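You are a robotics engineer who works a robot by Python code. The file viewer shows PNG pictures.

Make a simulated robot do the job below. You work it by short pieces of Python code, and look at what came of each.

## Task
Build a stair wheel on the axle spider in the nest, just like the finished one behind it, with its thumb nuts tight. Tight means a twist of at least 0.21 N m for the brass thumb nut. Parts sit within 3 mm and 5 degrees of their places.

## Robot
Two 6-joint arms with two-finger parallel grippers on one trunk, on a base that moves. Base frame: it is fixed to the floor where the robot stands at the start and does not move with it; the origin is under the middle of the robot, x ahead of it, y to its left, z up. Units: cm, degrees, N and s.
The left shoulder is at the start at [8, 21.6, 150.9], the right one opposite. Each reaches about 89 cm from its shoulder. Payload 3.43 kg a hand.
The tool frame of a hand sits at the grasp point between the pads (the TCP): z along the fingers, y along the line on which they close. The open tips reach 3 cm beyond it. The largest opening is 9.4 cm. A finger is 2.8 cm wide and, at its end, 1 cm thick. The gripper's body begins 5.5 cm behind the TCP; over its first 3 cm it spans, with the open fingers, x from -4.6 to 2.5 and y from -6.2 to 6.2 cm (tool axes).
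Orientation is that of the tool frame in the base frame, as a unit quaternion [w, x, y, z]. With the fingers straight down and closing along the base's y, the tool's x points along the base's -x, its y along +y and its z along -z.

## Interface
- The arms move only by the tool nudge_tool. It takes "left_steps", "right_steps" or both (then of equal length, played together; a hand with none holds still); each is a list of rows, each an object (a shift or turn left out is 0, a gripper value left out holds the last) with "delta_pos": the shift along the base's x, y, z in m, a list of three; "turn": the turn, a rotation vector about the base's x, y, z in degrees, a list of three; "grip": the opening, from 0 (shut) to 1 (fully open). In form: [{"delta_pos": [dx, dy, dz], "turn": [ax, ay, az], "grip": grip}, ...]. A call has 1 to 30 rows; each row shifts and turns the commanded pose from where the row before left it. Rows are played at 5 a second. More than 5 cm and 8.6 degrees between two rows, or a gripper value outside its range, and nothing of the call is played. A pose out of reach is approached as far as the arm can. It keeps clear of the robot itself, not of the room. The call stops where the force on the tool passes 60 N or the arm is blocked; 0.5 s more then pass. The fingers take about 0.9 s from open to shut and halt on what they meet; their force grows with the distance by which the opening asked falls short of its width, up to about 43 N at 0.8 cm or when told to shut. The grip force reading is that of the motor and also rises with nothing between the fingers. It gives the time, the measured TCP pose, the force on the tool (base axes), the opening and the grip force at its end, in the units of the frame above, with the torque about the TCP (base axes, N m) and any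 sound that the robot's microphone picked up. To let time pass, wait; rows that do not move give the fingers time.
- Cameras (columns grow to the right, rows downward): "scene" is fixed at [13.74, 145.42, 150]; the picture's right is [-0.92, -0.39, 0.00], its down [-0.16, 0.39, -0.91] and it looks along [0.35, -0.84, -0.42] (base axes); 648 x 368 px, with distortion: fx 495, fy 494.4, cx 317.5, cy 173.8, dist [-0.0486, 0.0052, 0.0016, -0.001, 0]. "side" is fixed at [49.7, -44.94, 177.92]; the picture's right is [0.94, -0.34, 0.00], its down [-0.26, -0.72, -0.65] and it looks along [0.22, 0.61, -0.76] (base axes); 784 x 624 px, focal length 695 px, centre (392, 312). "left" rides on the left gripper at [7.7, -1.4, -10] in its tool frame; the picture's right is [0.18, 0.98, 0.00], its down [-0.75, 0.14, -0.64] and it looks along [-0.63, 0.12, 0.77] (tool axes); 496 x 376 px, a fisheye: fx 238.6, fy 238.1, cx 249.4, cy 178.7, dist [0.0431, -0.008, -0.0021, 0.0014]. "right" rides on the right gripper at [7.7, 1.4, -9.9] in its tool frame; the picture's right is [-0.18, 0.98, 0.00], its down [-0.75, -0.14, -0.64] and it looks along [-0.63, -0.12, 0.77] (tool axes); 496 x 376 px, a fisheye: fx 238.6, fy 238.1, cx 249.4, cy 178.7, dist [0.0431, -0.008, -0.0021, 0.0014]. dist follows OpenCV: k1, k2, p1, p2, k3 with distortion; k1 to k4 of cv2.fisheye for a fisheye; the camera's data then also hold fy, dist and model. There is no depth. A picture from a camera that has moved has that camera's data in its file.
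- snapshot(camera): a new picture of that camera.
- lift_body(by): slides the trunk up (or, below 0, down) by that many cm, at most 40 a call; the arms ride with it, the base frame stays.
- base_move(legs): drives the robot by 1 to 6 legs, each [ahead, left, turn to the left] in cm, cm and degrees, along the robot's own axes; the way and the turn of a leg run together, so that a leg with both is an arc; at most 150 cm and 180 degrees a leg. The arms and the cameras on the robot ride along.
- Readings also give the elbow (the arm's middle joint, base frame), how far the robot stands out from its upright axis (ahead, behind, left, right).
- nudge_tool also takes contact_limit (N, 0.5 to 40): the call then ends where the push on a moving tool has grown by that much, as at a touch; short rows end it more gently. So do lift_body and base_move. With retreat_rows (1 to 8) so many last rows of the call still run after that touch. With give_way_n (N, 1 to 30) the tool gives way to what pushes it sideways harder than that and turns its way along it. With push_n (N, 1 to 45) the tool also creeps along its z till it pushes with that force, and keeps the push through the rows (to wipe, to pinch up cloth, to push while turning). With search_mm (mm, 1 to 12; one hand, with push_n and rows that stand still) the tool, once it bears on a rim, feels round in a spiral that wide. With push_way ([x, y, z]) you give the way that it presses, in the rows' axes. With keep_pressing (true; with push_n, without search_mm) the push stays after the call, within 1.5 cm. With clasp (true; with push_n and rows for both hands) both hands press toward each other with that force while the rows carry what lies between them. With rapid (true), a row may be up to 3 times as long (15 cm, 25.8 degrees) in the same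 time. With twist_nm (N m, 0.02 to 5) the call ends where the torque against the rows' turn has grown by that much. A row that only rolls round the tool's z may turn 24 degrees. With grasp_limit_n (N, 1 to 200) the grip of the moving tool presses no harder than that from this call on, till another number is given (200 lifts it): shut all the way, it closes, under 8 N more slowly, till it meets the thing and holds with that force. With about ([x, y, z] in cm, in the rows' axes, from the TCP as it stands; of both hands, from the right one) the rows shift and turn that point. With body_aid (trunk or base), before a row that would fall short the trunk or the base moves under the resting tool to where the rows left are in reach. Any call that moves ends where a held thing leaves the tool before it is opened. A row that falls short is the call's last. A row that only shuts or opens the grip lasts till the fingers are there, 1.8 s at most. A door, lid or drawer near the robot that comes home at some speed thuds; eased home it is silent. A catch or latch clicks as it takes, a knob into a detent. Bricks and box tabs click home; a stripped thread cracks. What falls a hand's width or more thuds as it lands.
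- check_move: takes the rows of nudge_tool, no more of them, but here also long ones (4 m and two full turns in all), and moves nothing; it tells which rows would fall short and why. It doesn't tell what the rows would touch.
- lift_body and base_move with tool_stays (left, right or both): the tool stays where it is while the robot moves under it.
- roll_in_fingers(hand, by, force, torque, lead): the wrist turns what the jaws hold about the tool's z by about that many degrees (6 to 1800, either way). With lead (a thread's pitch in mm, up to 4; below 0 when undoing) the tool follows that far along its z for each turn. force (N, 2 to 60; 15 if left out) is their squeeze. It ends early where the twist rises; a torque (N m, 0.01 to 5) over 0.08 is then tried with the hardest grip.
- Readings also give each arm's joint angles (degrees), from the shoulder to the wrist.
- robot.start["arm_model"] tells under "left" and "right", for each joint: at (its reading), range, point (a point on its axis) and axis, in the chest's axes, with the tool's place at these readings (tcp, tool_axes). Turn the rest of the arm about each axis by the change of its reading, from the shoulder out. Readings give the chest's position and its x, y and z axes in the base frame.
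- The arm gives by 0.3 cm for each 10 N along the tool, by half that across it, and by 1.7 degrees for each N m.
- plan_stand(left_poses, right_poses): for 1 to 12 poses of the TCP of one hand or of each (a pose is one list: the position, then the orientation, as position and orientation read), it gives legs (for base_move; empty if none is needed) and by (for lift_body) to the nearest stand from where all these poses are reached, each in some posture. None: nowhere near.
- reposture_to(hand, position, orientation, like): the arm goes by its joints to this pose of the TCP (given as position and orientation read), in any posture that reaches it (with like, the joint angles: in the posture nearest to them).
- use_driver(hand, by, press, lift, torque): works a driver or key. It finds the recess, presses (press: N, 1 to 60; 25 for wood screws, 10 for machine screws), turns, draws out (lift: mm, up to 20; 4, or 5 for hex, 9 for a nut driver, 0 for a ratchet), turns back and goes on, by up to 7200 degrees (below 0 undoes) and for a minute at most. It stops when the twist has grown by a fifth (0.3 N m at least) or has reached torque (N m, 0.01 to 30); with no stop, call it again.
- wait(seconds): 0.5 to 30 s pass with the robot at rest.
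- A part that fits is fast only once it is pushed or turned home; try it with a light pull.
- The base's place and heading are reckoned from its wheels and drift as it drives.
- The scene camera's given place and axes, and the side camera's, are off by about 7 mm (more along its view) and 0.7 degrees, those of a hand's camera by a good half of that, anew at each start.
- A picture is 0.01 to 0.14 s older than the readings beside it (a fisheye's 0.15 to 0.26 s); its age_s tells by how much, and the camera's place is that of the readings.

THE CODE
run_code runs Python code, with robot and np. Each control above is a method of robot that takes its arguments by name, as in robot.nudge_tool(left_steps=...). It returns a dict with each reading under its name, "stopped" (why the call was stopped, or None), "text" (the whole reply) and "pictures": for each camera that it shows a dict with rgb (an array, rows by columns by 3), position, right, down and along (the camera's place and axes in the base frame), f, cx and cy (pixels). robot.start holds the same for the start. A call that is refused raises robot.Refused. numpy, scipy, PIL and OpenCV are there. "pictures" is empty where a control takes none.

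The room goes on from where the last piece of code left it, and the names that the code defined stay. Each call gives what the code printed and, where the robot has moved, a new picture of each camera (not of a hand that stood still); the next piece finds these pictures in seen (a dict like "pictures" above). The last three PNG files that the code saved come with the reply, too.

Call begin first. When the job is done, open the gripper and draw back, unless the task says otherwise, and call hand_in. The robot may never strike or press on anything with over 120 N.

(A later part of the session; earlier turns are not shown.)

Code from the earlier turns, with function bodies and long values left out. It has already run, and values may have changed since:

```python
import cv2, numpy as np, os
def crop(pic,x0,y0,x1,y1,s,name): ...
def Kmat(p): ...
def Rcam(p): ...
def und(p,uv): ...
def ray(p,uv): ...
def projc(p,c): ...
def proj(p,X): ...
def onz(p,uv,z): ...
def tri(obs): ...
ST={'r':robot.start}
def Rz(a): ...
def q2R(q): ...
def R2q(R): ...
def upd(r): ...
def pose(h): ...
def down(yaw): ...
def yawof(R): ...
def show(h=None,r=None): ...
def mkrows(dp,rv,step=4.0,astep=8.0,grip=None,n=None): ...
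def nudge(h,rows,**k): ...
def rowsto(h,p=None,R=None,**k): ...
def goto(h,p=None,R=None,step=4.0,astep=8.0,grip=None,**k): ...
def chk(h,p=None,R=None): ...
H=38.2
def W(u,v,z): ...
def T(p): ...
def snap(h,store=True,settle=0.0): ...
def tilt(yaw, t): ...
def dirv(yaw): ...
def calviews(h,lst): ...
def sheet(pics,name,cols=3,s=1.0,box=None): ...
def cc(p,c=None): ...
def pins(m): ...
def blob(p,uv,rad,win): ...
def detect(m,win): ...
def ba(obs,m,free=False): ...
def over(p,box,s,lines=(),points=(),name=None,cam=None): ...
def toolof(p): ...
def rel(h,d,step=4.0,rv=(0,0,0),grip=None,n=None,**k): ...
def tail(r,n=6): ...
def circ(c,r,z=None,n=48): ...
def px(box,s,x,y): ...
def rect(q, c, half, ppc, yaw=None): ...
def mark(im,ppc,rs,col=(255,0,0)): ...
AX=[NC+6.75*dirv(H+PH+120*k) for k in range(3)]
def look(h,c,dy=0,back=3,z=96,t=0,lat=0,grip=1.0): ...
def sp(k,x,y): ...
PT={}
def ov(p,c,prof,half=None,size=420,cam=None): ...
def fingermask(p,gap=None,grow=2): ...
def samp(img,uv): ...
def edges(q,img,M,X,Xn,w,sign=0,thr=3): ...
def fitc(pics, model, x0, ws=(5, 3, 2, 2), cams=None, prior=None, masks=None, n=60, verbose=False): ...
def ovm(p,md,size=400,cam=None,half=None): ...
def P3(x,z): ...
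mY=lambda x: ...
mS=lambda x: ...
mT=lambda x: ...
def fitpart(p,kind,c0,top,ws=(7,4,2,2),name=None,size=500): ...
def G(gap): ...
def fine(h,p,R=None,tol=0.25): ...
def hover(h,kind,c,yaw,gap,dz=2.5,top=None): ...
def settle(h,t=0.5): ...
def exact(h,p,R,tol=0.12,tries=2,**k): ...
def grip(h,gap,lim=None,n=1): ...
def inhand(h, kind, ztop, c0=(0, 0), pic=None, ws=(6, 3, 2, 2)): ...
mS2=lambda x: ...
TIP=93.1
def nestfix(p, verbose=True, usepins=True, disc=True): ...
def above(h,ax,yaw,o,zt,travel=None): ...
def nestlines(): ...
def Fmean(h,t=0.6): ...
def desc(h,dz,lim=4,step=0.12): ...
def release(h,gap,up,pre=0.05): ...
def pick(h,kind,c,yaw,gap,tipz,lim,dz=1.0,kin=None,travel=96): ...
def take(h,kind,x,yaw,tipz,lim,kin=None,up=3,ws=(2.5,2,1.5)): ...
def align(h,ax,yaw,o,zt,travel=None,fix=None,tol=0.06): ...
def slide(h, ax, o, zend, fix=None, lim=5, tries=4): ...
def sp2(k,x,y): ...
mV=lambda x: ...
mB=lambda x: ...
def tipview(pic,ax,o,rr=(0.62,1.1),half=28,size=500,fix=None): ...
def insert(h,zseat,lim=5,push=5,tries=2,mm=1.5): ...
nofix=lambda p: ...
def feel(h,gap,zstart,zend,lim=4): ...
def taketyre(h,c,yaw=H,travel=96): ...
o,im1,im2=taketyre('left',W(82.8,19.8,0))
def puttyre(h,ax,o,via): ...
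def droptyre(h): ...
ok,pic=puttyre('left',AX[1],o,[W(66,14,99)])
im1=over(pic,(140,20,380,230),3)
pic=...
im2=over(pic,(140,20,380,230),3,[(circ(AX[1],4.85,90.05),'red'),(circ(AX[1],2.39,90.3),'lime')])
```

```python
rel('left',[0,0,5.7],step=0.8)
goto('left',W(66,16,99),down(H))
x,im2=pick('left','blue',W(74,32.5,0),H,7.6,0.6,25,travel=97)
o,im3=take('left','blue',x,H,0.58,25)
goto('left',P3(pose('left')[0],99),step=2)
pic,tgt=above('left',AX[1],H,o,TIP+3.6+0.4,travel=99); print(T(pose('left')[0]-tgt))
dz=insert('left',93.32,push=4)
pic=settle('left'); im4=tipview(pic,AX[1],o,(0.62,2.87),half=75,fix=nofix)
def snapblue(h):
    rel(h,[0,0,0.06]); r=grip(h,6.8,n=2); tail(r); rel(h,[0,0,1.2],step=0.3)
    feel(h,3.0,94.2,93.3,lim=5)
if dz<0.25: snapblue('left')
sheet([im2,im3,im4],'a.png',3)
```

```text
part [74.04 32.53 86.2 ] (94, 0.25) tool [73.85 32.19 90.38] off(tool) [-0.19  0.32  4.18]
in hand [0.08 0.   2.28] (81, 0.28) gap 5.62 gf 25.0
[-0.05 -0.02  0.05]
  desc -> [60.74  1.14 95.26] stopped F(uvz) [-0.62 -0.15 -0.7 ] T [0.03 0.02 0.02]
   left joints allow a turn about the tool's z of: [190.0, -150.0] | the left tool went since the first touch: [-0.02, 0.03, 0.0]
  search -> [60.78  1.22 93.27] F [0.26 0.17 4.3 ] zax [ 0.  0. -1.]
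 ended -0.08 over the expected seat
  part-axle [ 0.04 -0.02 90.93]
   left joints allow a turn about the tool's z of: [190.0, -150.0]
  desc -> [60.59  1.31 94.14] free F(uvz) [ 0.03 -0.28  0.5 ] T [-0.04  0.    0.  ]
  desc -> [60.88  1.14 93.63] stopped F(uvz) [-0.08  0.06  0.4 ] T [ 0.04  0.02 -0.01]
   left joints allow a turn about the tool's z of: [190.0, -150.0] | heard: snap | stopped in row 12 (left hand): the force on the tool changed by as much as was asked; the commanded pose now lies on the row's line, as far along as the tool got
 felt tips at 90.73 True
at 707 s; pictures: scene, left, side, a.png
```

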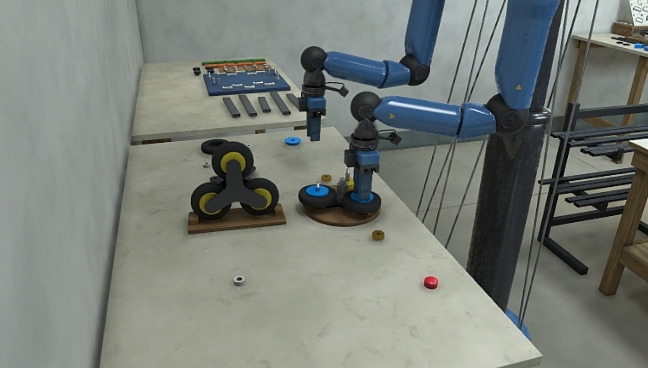

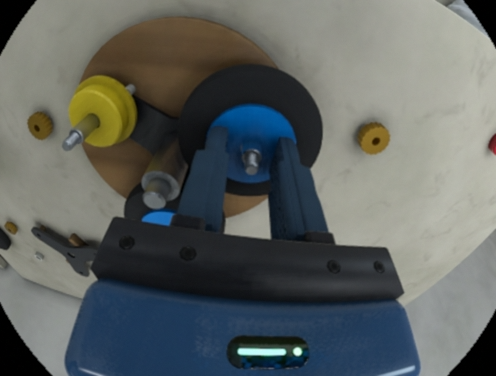

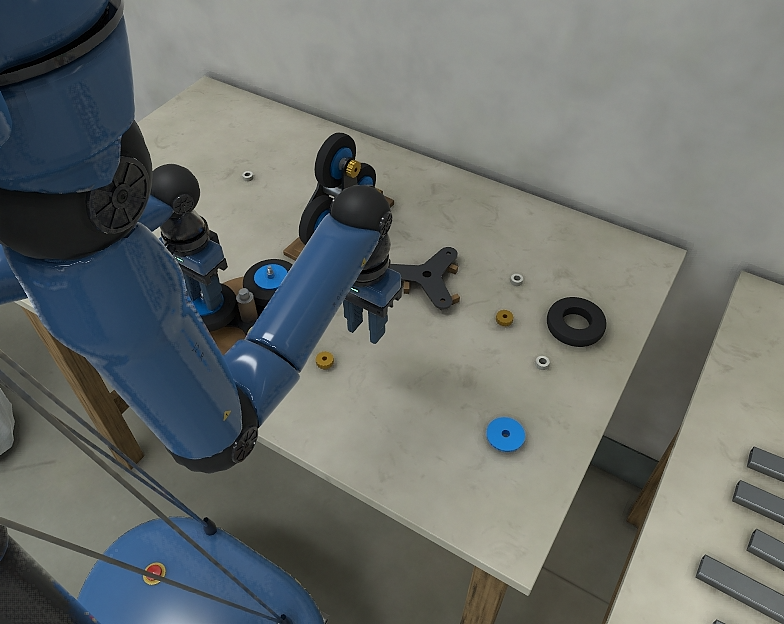

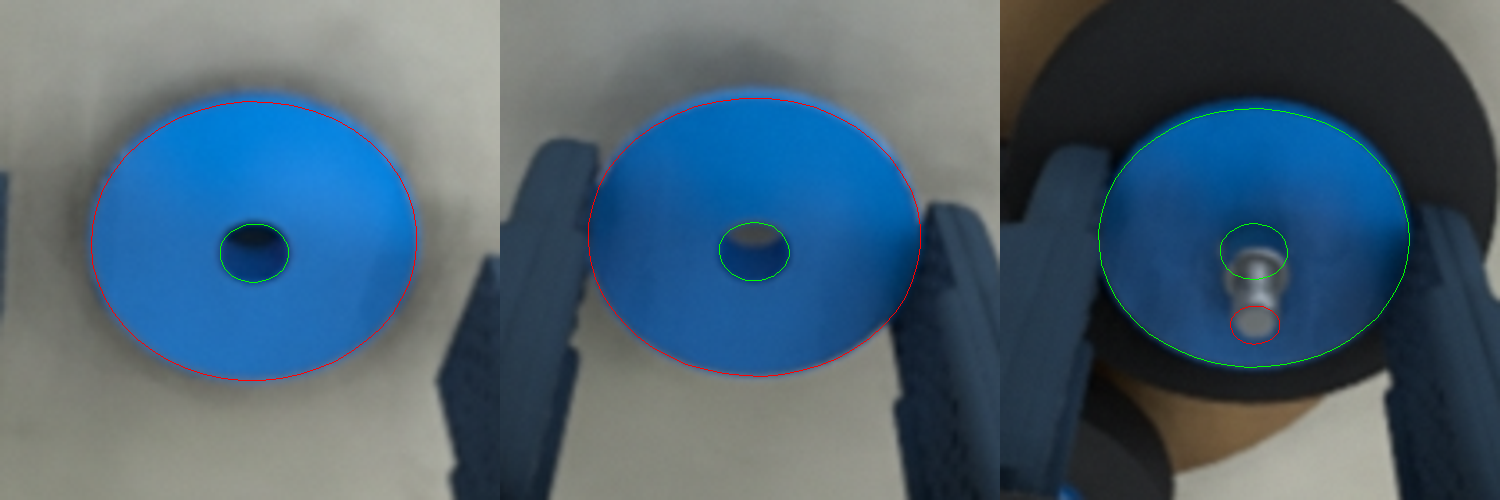

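```python
rel('left',[0,0,5.5],step=0.8)
goto('left',W(66,20,100),down(H))
for h,pts in (('left',[W(80,20.8,102),W(90,20.8,113),W(94.5,20.8,123)]),('right',[W(76,-48,102),W(86.5,-51,113),W(92.8,-52.3,123)])):
    for p_ in pts:
        c=chk(h,p_,down(H))
        if 'every' not in c: print(h,T(p_),c[:300]); break
        goto(h,p_,down(H),step=3)
show()
r=upd(robot.lift_body(by=-15)); tail(r); show()
```

```text
left p [ 61.27  74.72 122.93] yaw 37.9 zax [ 0.   -0.01 -1.  ] F [-0.3, -0.6, -1.2] T [0.02, -0.01, 0.01] gap 3.07 gf 0.0 J [6.9, 59.8, 0.0, 50.6, 0.3, -110.6, -7.1]
right p [105.39  16.44 122.78] yaw 38.4 zax [ 0.   -0.01 -1.  ] F [0.2, -0.2, 0.0] T [-0.01, 0.01, 0.0] gap 3.0 gf 0.1 J [19.7, 65.9, 0.0, 37.9, -0.2, -103.6, -20.1]
  stopped: None | t 720.3 chest [22.78, 7.56, 150.85]
   
left p [ 61.09  74.75 107.88] yaw 37.9 zax [ 0.   -0.01 -1.  ] F [-0.6, -0.1, -0.4] T [0.02, -0.04, 0.01] gap 3.07 gf 0.1 J [6.9, 59.9, 0.0, 50.4, 0.3, -110.5, -7.0]
right p [105.47  16.35 107.93] yaw 38.4 zax [ 0.01 -0.   -1.  ] F [0.3, 0.2, -0.6] T [0.01, 0.02, 0.05] gap 3.0 gf 0.0 J [19.7, 65.9, 0.0, 37.9, -0.2, -103.5, -20.0]
  stopped: None | t 722.6 chest [22.72, 7.52, 135.91]
at 723 s; pictures: scene, right, left, side
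```

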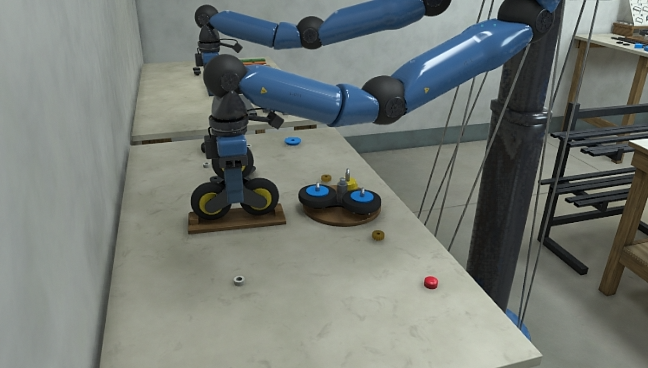

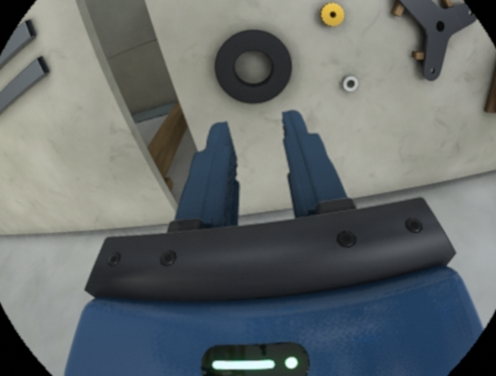

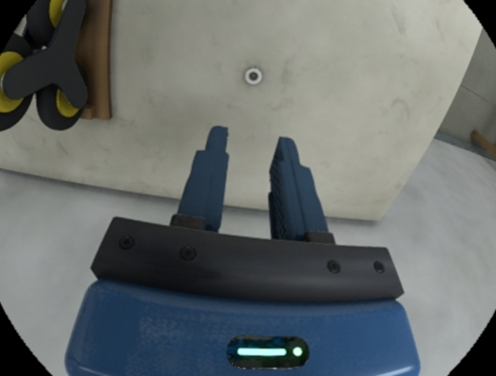

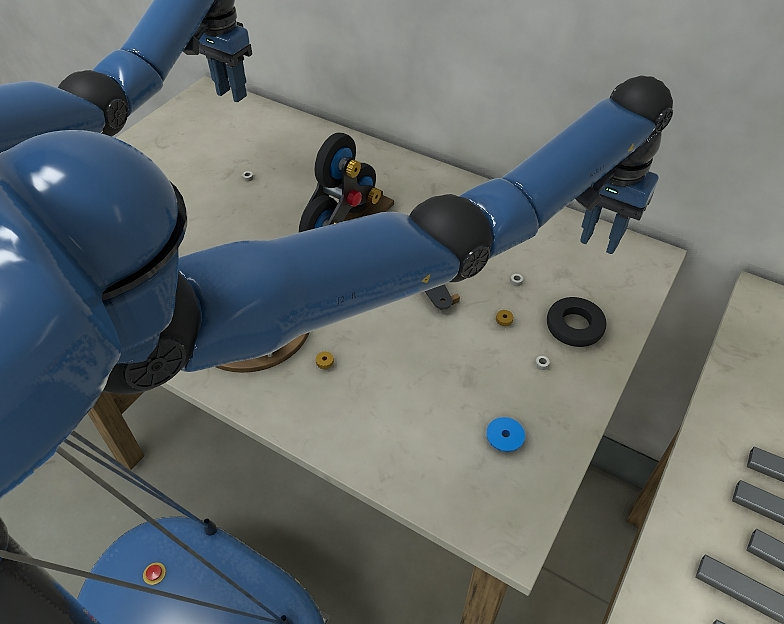

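```python
pr=snap('right',settle=0.5); pl=snap('left')
PT['sp3']=onz(cc(pl),(253,76),86)[0]; PT['tyreR']=onz(cc(pr),(253,67),87.2)[0]; PT['sp2']=onz(cc(pr),(350,84),86)[0]; PT['nutR']=onz(cc(pr),(333,14),86.3)[0]
for k in ('sp3','tyreR','sp2','nutR'): print(k,T(PT[k]))
r=upd(robot.lift_body(by=-11)); show()
print(chk('right',P3(PT['tyreR'],89),down(H))[:300]); print(chk('left',P3(PT['sp3'],88.1),down(H))[:300]); print(chk('right',P3(PT['sp2'],95),down(H))[:400])
```

```text
sp3 [94.66 21.4  86.  ]
tyreR [ 92.97 -52.4   87.2 ]
sp2 [ 97.32 -39.47  86.  ]
nutR [ 87.59 -41.56  86.3 ]
left p [61.09 74.79 96.93] yaw 37.9 zax [ 0.   -0.01 -1.  ] F [0.4, 0.1, -0.2] T [0.0, -0.01, 0.03] gap 3.07 gf 0.0 J [6.9, 59.8, 0.0, 50.8, 0.3, -110.6, -7.1]
right p [105.34  16.39  96.85] yaw 38.4 zax [ 0.01 -0.   -1.  ] F [-0.2, -0.2, -0.7] T [0.0, 0.03, 0.01] gap 3.0 gf 0.0 J [19.7, 66.0, 0.0, 37.8, -0.2, -103.4, -20.0]
  stopped: None | t 724.9 chest [22.8, 7.48, 124.94]
every row is in reach
every row is in reach
every row is in reach
at 725 s; pictures: scene, right, left, side
```

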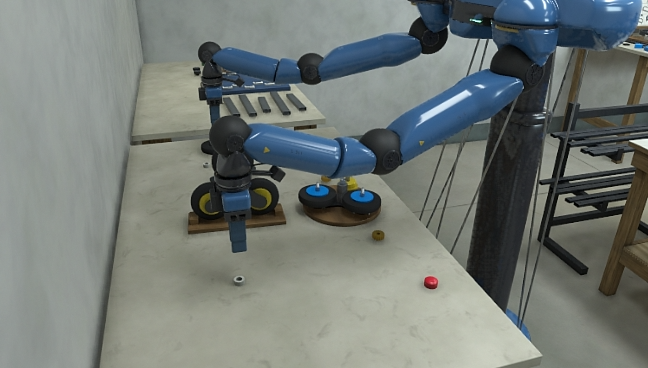

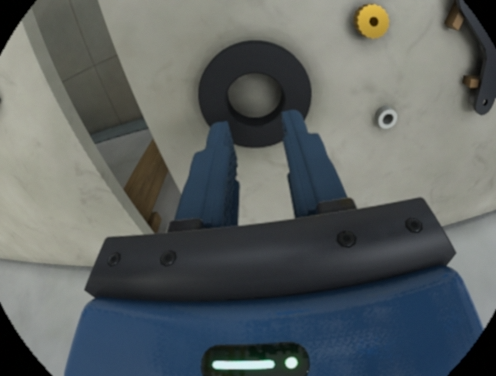

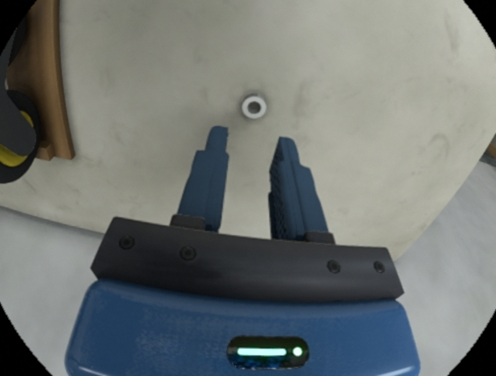

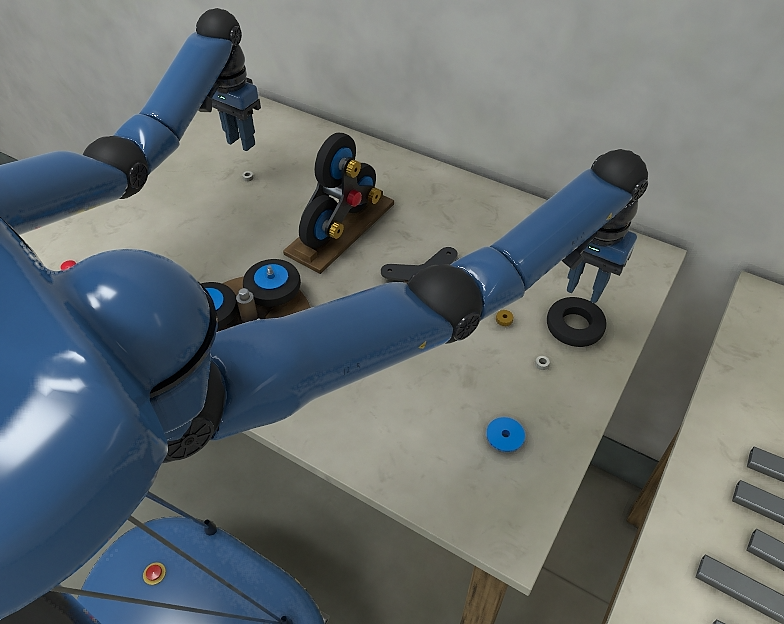

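```python
x,im1=pick('left','sp',PT['sp3'],H,4.5,0.3,18,travel=94)
oL,im2=take('left','sp',x,H,0.25,22,'sph',up=5)
oR,im3,im4=taketyre('right',PT['tyreR'],travel=95)
sheet([im1,im2,im3,im4],'a.png',2); show()
```

```text
part [94.58 21.34 85.98] (91, 0.08) tool [94.54 21.31 89.96] off(tool) [-0.06  0.05  3.98]
in hand [-0.05 -0.01  2.31] (45, 0.18) gap 2.03 gf 20.5
part [ 93.36 -52.47  87.2 ] (53, 0.32) tool [ 92.54 -52.43  91.8 ] off(tool) [-0.84 -0.03  4.59]
  desc -> [ 93.31 -52.46  89.43] free F(uvz) [-0.01 -0.5   0.3 ] T [ 0.03  0.   -0.04]
gap 2.47
F [ 0.1  0.1 -1.1]
in hand [-0.04  0.    2.18] (58, 0.34) gap 2.48 gf 0.1
left p [61.04 75.4  93.15] yaw 38.4 zax [ 0.  0. -1.] F [-0.4, 0.6, 0.3] T [0.0, 0.02, 0.04] gap 2.03 gf 20.0 J [7.2, 58.4, 0.0, 46.7, -0.1, -104.8, -7.0]
right p [105.88  16.63  90.75] yaw 37.9 zax [ 0.  0. -1.] F [0.4, -0.2, -1.5] T [0.0, 0.0, 0.02] gap 2.48 gf 0.1 J [19.7, 68.4, 0.0, 21.5, 0.0, -89.6, -19.5]
  stopped: None | t 754.7 chest [22.79, 7.46, 124.87]
at 756 s; pictures: scene, right, left, side, a.png
```

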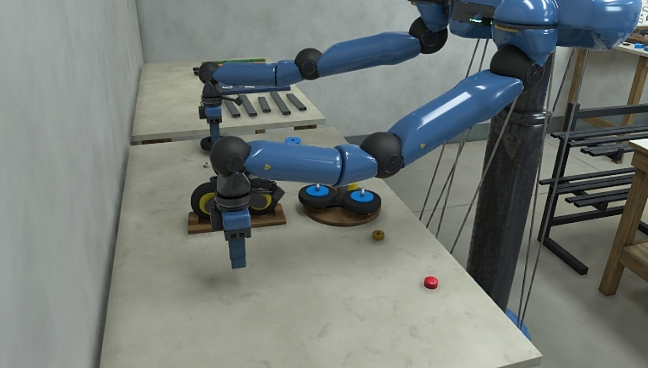

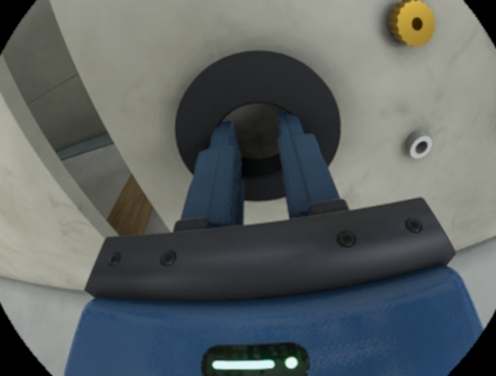

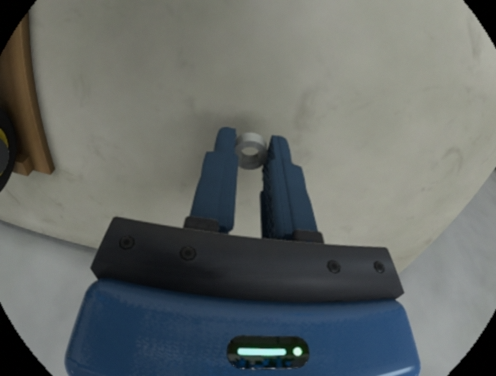

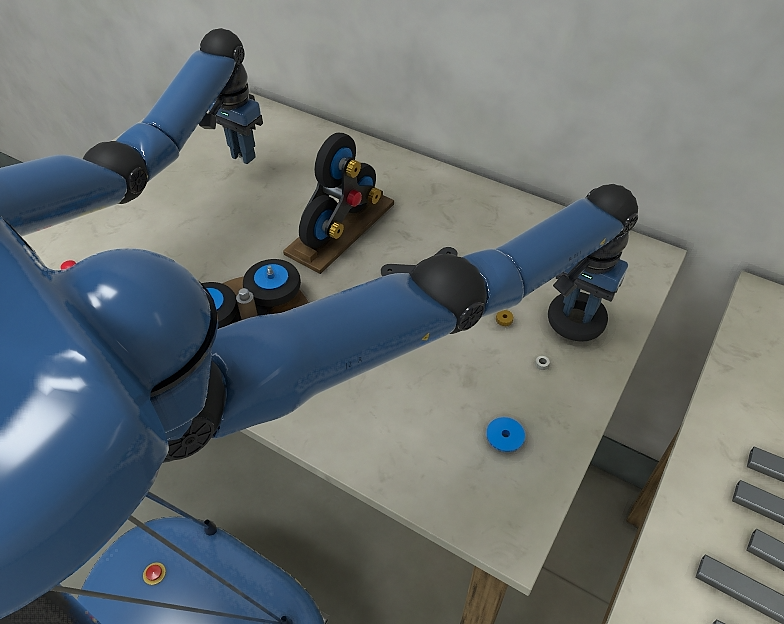

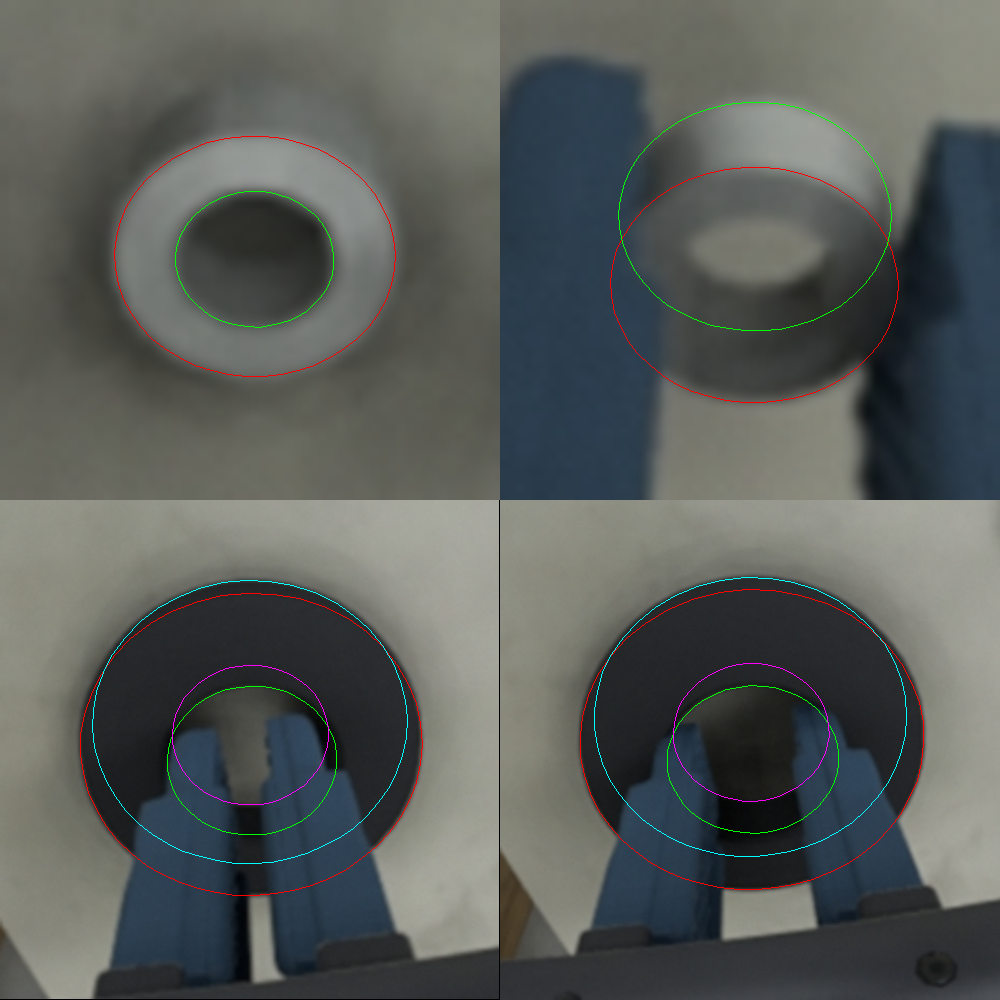

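```python
st=desc('right',1.8,lim=2.5,step=0.1); z0=pose('right')[0][2]
r=nudge('right',[{'grip':G(1.6)},{},{}])
st=desc('right',0.28,lim=3,step=0.07); settle('right'); zg=pose('right')[0][2]; print(z0,zg)
for g in (2.6,3.15): r=nudge('right',[{'grip':G(g)},{},{}])
rel('right',[0,0,2],step=0.3)
oR,im1=inhand('right','tyre',zg-87.2,ws=(4,2,1.5))
# bring the hands in a little while the trunk is low, so that they stay near the table
goto('right',W(91,-51,93),down(H),step=1)
r=upd(robot.lift_body(by=13)); tail(r)
goto('right',W(86,-48,99),down(H),step=1.5); goto('left',W(88,21,99),down(H),step=2)
r=upd(robot.lift_body(by=13)); tail(r)
goto('right',W(77,-42,100),down(H),step=1.5); goto('left',W(76,21,100),down(H),step=2)
o_,im2=inhand('right','tyre',zg-87.2,ws=(4,2,1.5)); show(); print(ST['r']['trunk travel left (down, up)'])
sheet([im1,im2],'a.png',2)
```

```text
desc -> [ 93.4  -52.4   89.27] stopped F(uvz) [-0.48 -0.13 -0.4 ] T [-0.    0.08 -0.02]
  desc -> [ 93.19 -52.29  89.02] free F(uvz) [ 0.14  0.02 -0.3 ] T [-0.    0.01  0.  ]
89.27 89.02219536193837
in hand [-0.11  0.03  1.82] (54, 0.29) gap 2.52 gf 0.0
   
   right hand out of reach, approached as far as the arm can: row 1
in hand [-0.09  0.03  1.82] (56, 0.27) gap 2.49 gf 0.1
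left p [46.83 63.42 99.89] yaw 38.1 zax [ 0.01 -0.01 -1.  ] F [-0.4, -0.1, 1.0] T [-0.04, 0.02, 0.0] gap 2.03 gf 20.3 J [9.8, 17.1, 0.0, 85.3, 0.7, -102.2, -9.8]
right p [86.47 14.72 99.99] yaw 38.4 zax [-0. -0. -1.] F [0.1, -0.2, -0.3] T [-0.01, -0.04, 0.0] gap 2.49 gf 0.1 J [14.6, 20.7, 0.0, 80.0, -0.1, -100.9, -14.8]
  stopped: None | t 794.1 chest [22.69, 7.46, 150.85]
[-84.0, 0.0]
at 795 s; pictures: scene, right, left, side, a.png
```

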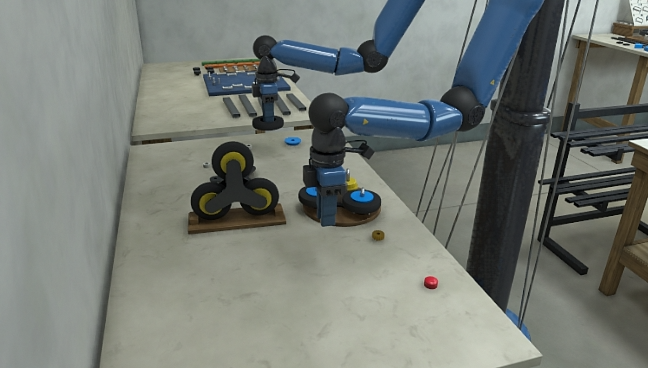

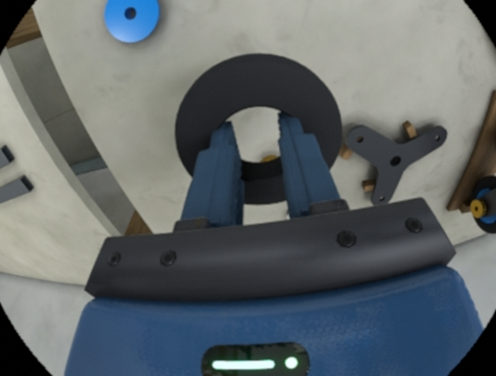

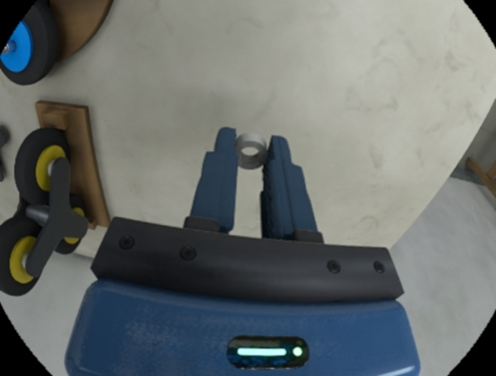

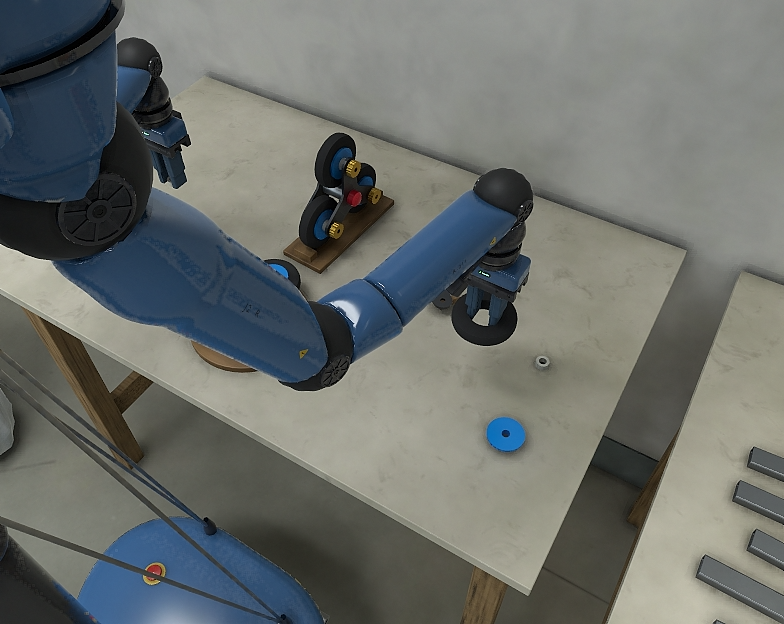

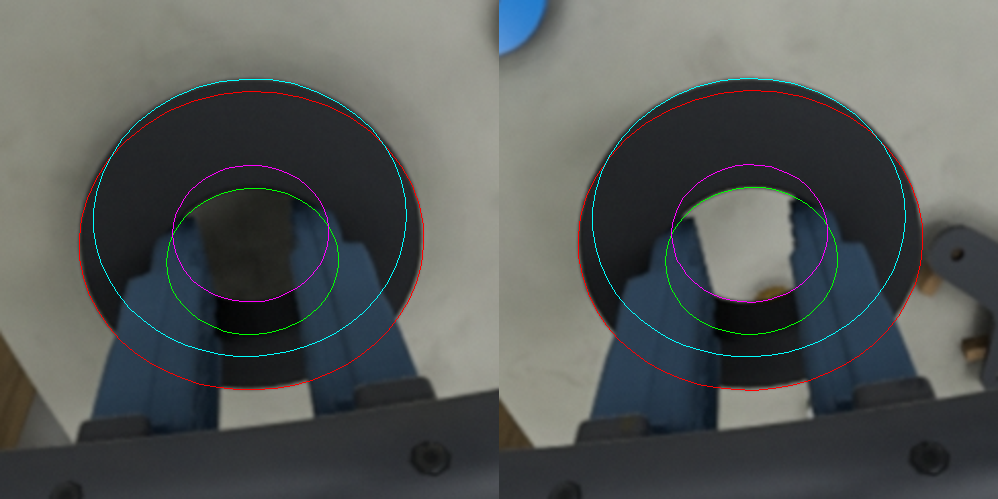

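```python
ok,pic=puttyre('right',AX[2],oR,[W(64,-24,99)])
im1=over(pic,(140,20,380,230),3)
if ok:
    droptyre('right'); pic=settle('right')
im2=over(pic,(140,20,380,230),3,[(circ(AX[2],4.85,90.05),'red'),(circ(AX[2],2.39,90.3),'lime')])
sheet([im1,im2],'a.png',2)
```

```text
desc -> [ 60.85 -10.66  94.31] free F(uvz) [ 0.63 -0.49 -1.7 ] T [-0.01 -0.02  0.02]
  desc -> [ 60.81 -10.67  93.48] stopped F(uvz) [-1.08  0.73  2.  ] T [-0.05  0.02 -0.01]
z 93.50476728343958 [-0.02 -0.03 -4.3 ]
at 825 s; pictures: scene, right, side, a.png
```

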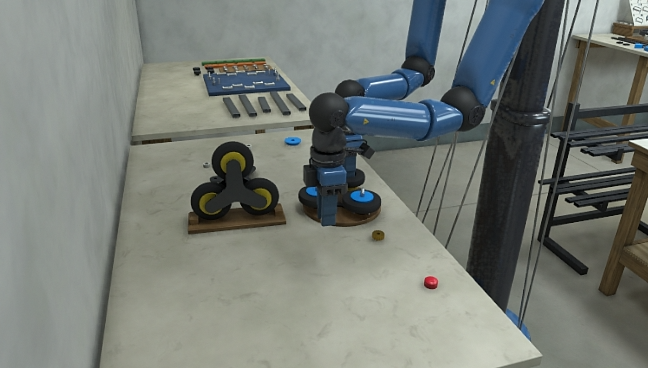

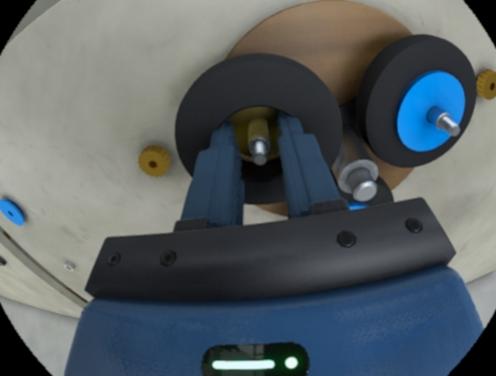

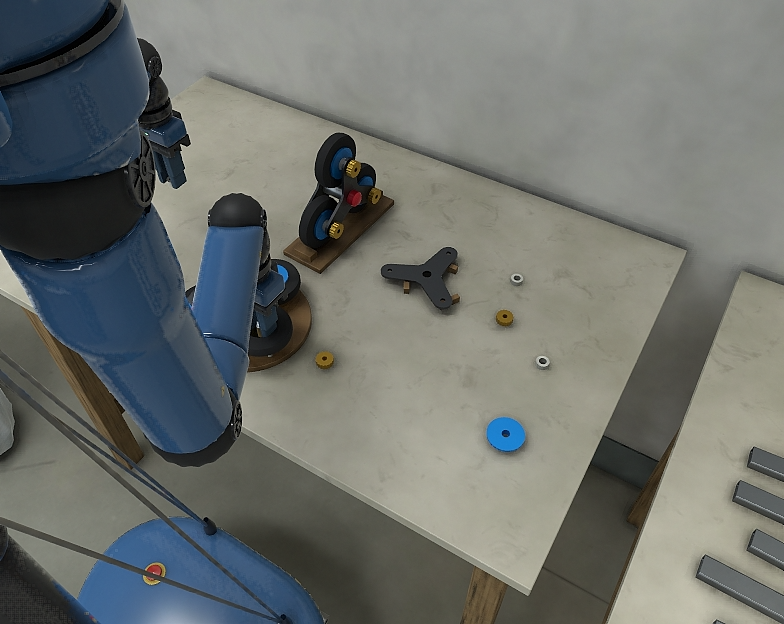

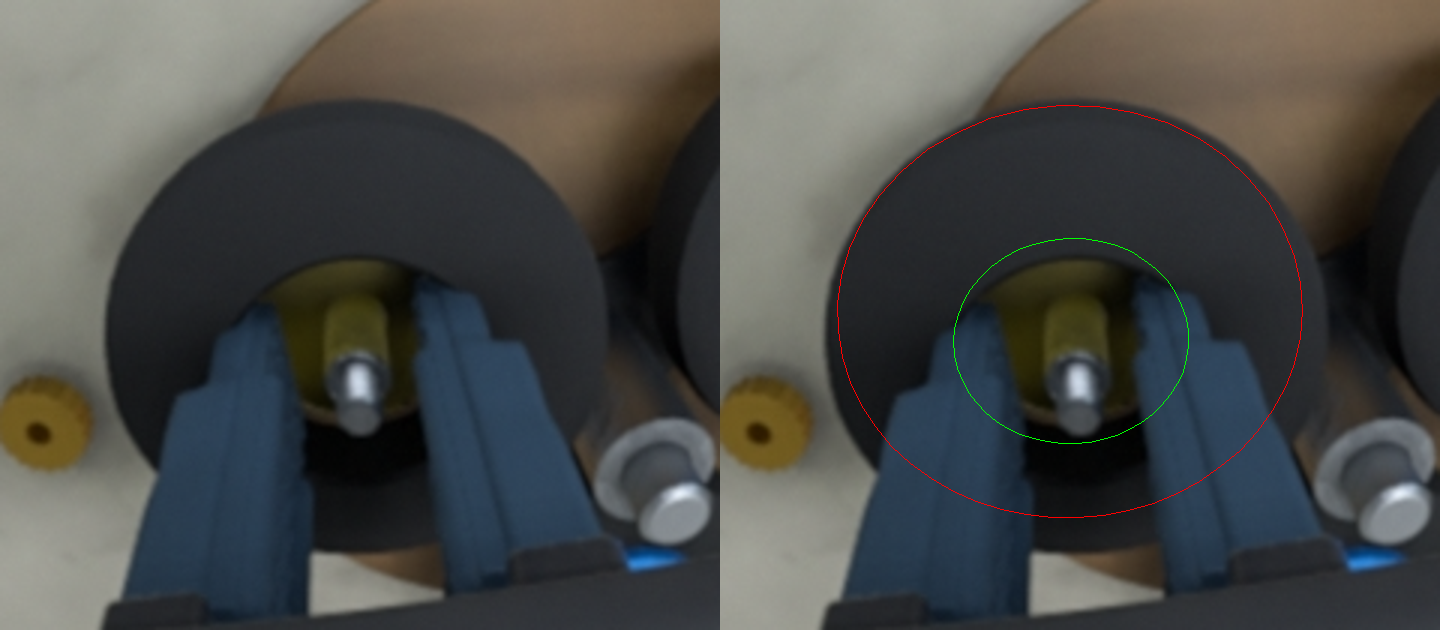

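```python
rel('right',W(0,0,0.2)); rel('right',W(-0.15,0.05,0))
st=desc('right',1.6,lim=5,step=0.06); pic=settle('right'); z=pose('right')[0][2]
im1=over(pic,(140,20,380,230),3)
if z<92.75:
    droptyre('right'); pic=settle('right')
im2=over(pic,(140,20,380,230),3,[(circ(AX[2],4.85,90.05),'red'),(circ(AX[2],2.39,90.3),'lime')])
sheet([im1,im2],'a.png',2)
```

```text
desc -> [ 60.63 -10.53  92.55] stopped F(uvz) [ 0.45 -0.23  0.1 ] T [-0.01 -0.04  0.02]
None
  desc -> [ 60.71 -10.54  93.8 ] free F(uvz) [-0.96  0.88 -0.8 ] T [ 0.01 -0.01  0.03]
  desc -> [ 60.63 -10.5   93.39] stopped F(uvz) [-0.48 -0.77  1.2 ] T [ 0.01 -0.01 -0.02]
 felt tips at 90.37 True
at 848 s; pictures: scene, right, side, a.png
```

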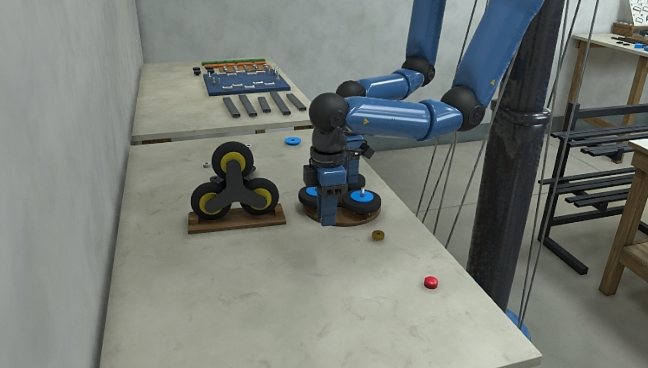

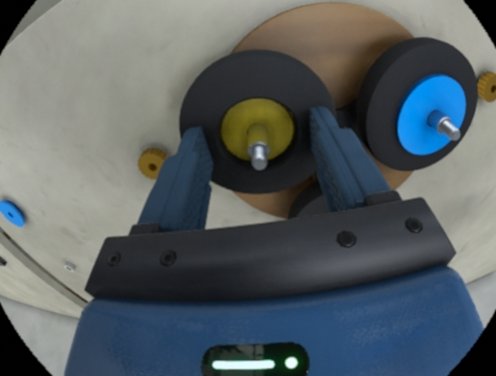

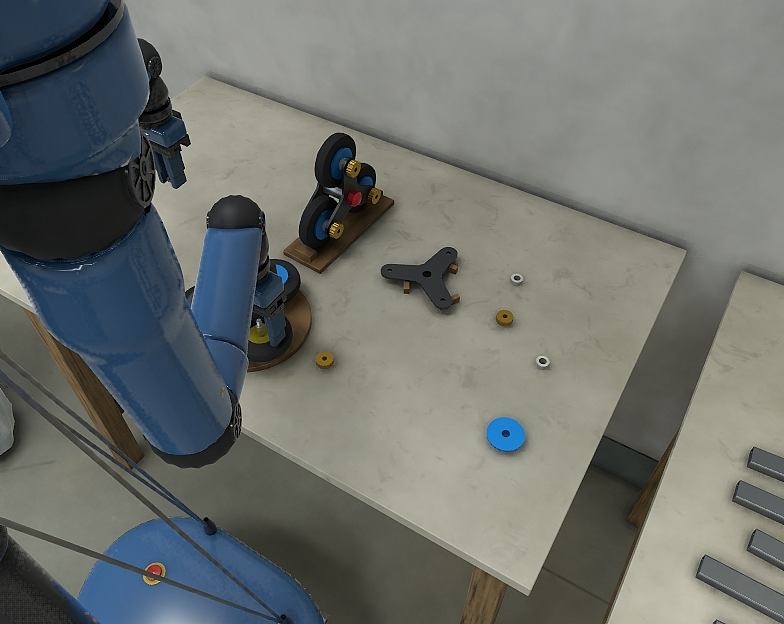

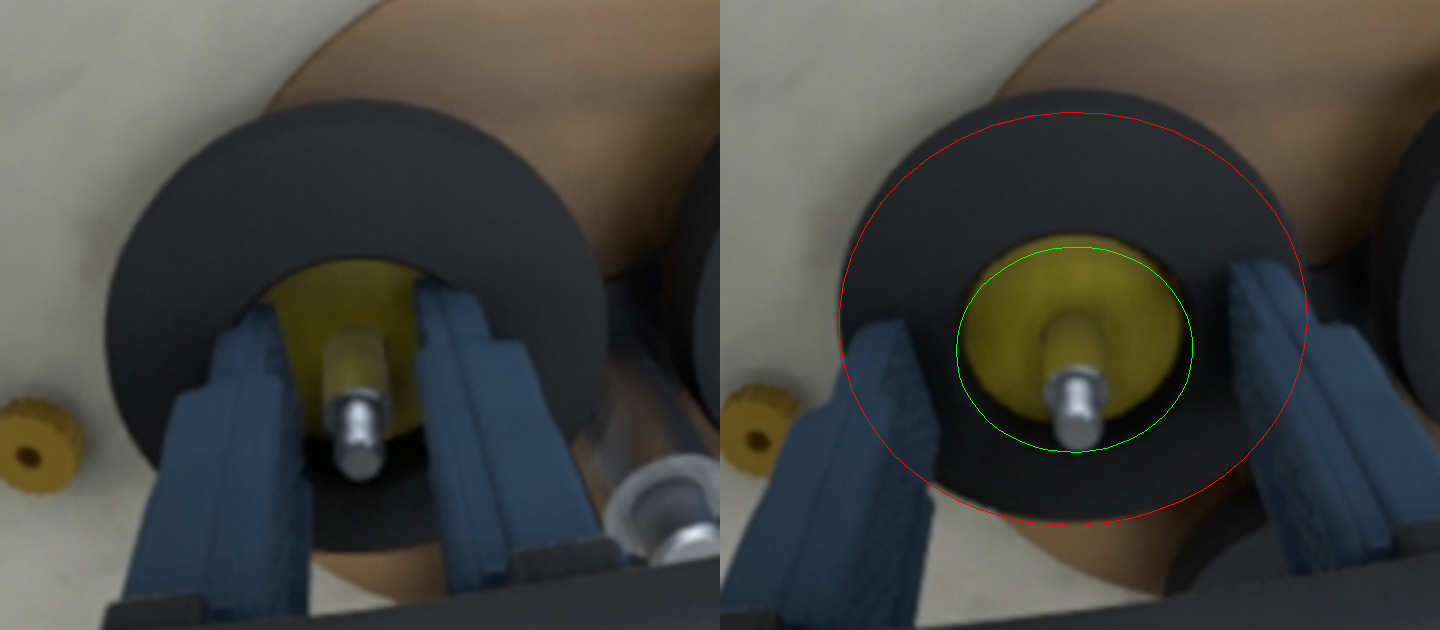

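```python
rel('right',[0,0,5.7],step=0.8)
goto('right',W(62,-26,99),down(H))
x,im2=pick('right','blue',PT['blueB'],H,7.6,0.6,25,travel=97)
o,im3=take('right','blue',x,H,0.58,25)
goto('right',P3(pose('right')[0],99),step=2)
A2=AX[2]+W(-0.06,0.04,0)
pic,tgt=above('right',A2,H,o,TIP+3.6+0.4,travel=99); print(T(pose('right')[0]-tgt))
dz=insert('right',93.35,push=4)
pic=settle('right'); im4=tipview(pic,AX[2],o,(0.62,2.87),half=75,fix=nofix)
if dz<0.25: snapblue('right')
sheet([im2,im3,im4],'a.png',3)
```

```text
part [ 66.96 -51.86  86.2 ] (96, 0.25) tool [ 66.78 -51.93  90.  ] off(tool) [-0.18  0.08  3.8 ]
in hand [0.06 0.01 2.27] (80, 0.4) gap 5.59 gf 23.5
[ 0.05  0.06 -0.06]
  desc -> [ 60.89 -10.4   95.28] stopped F(uvz) [-0.6   0.21  0.  ] T [ 0.01  0.04 -0.04]
   right joints allow a turn about the tool's z of: [140.0, -200.0] | the right tool went since the first touch: [-0.11, -0.01, -0.01]
  search -> [ 60.69 -10.51  93.25] F [ 0.65 -0.64  3.2 ] zax [ 0.  0. -1.]
 ended -0.06 over the expected seat
  part-axle [-0.15  0.16 91.05]
   right joints allow a turn about the tool's z of: [140.0, -200.0]
  desc -> [ 60.64 -10.44  94.27] free F(uvz) [-0.5   0.01  0.  ] T [-0.01 -0.01 -0.01]
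  desc -> [ 60.55 -10.48  93.67] stopped F(uvz) [ 0.89 -0.32  0.7 ] T [-0.05  0.    0.04]
   right joints allow a turn about the tool's z of: [140.0, -200.0] | heard: snap | stopped in row 14 (right hand): the force on the tool changed by as much as was asked; the commanded pose now lies on the row's line, as far along as the tool got
 felt tips at 90.67 True
at 907 s; pictures: scene, right, side, a.png
```

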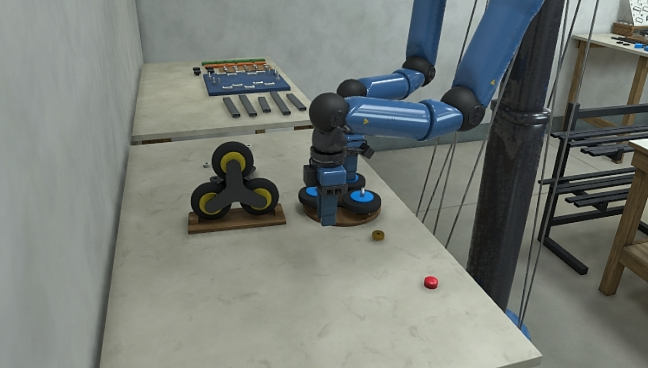

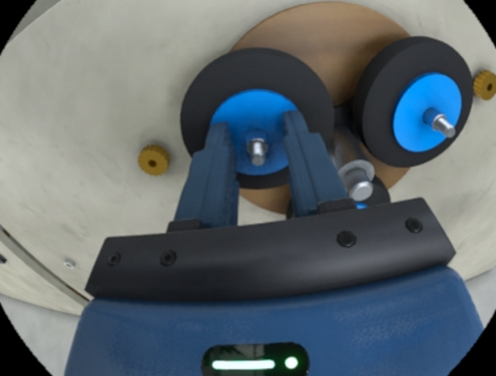

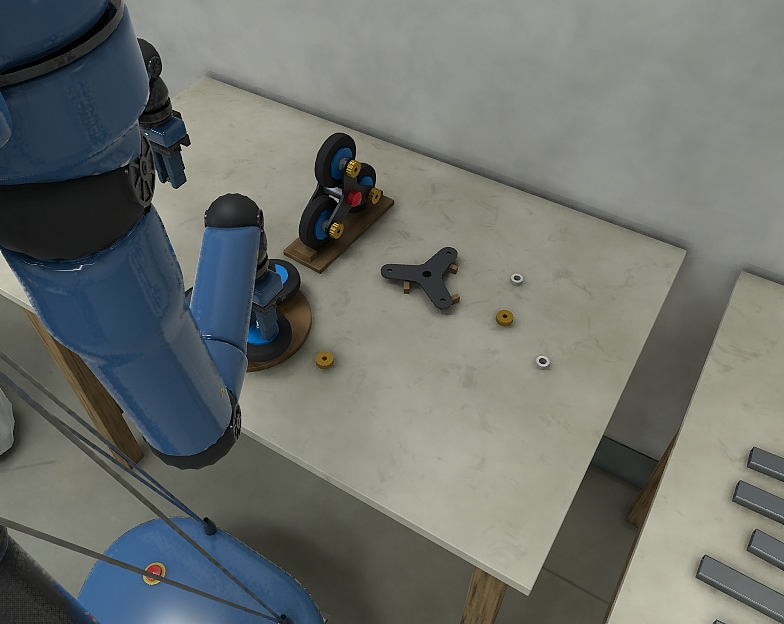

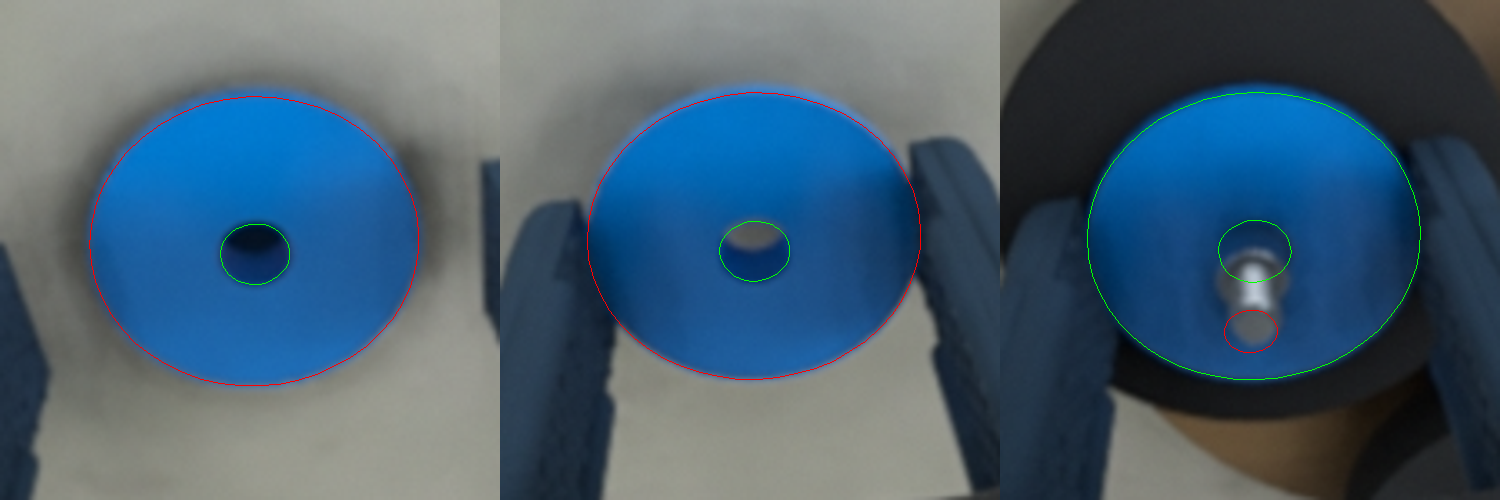

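```python
rel('right',[0,0,5.5],step=0.8)
goto('right',W(64,-30,100),down(H))
o2,im1=inhand('left','sph',oL[2],c0=oL[:2],ws=(2.5,2,1.5))
goto('left',W(64,10,99),down(H),step=3)
pic,tgt=above('left',AX[1],H,oL,TIP+3.3+0.4,travel=99); print(T(pose('left')[0]-tgt))
dz=insert('left',90.7+0.98+oL[2],push=4)
pic=settle('left'); im2=tipview(pic,AX[1],oL,fix=nofix,half=40)
ims=[im1,im2]
if dz<0.25:
    pic=release('left',3.3,99); ims.append(over(pic,(130,20,330,180),3,[(circ(AX[1],1.1,91.68),'lime')]))
sheet(ims,'a.png',3)
```

```text
in hand [-0.04  0.    2.31] (38, 0.24) gap 2.03 gf 20.0
[-0.04  0.1  -0.04]
  desc -> [60.66  1.27 94.43] free F(uvz) [ 0.23  0.45 -1.2 ] T [-0.01 -0.01 -0.02]
  desc -> [60.59  1.24 93.94] stopped F(uvz) [-0.28 -0.03  1.5 ] T [ 0.03 -0.01 -0.01]
 ended -0.04 over the expected seat
  part-axle [ 0.17  0.03 91.65]
at 930 s; pictures: scene, right, left, side, a.png
```

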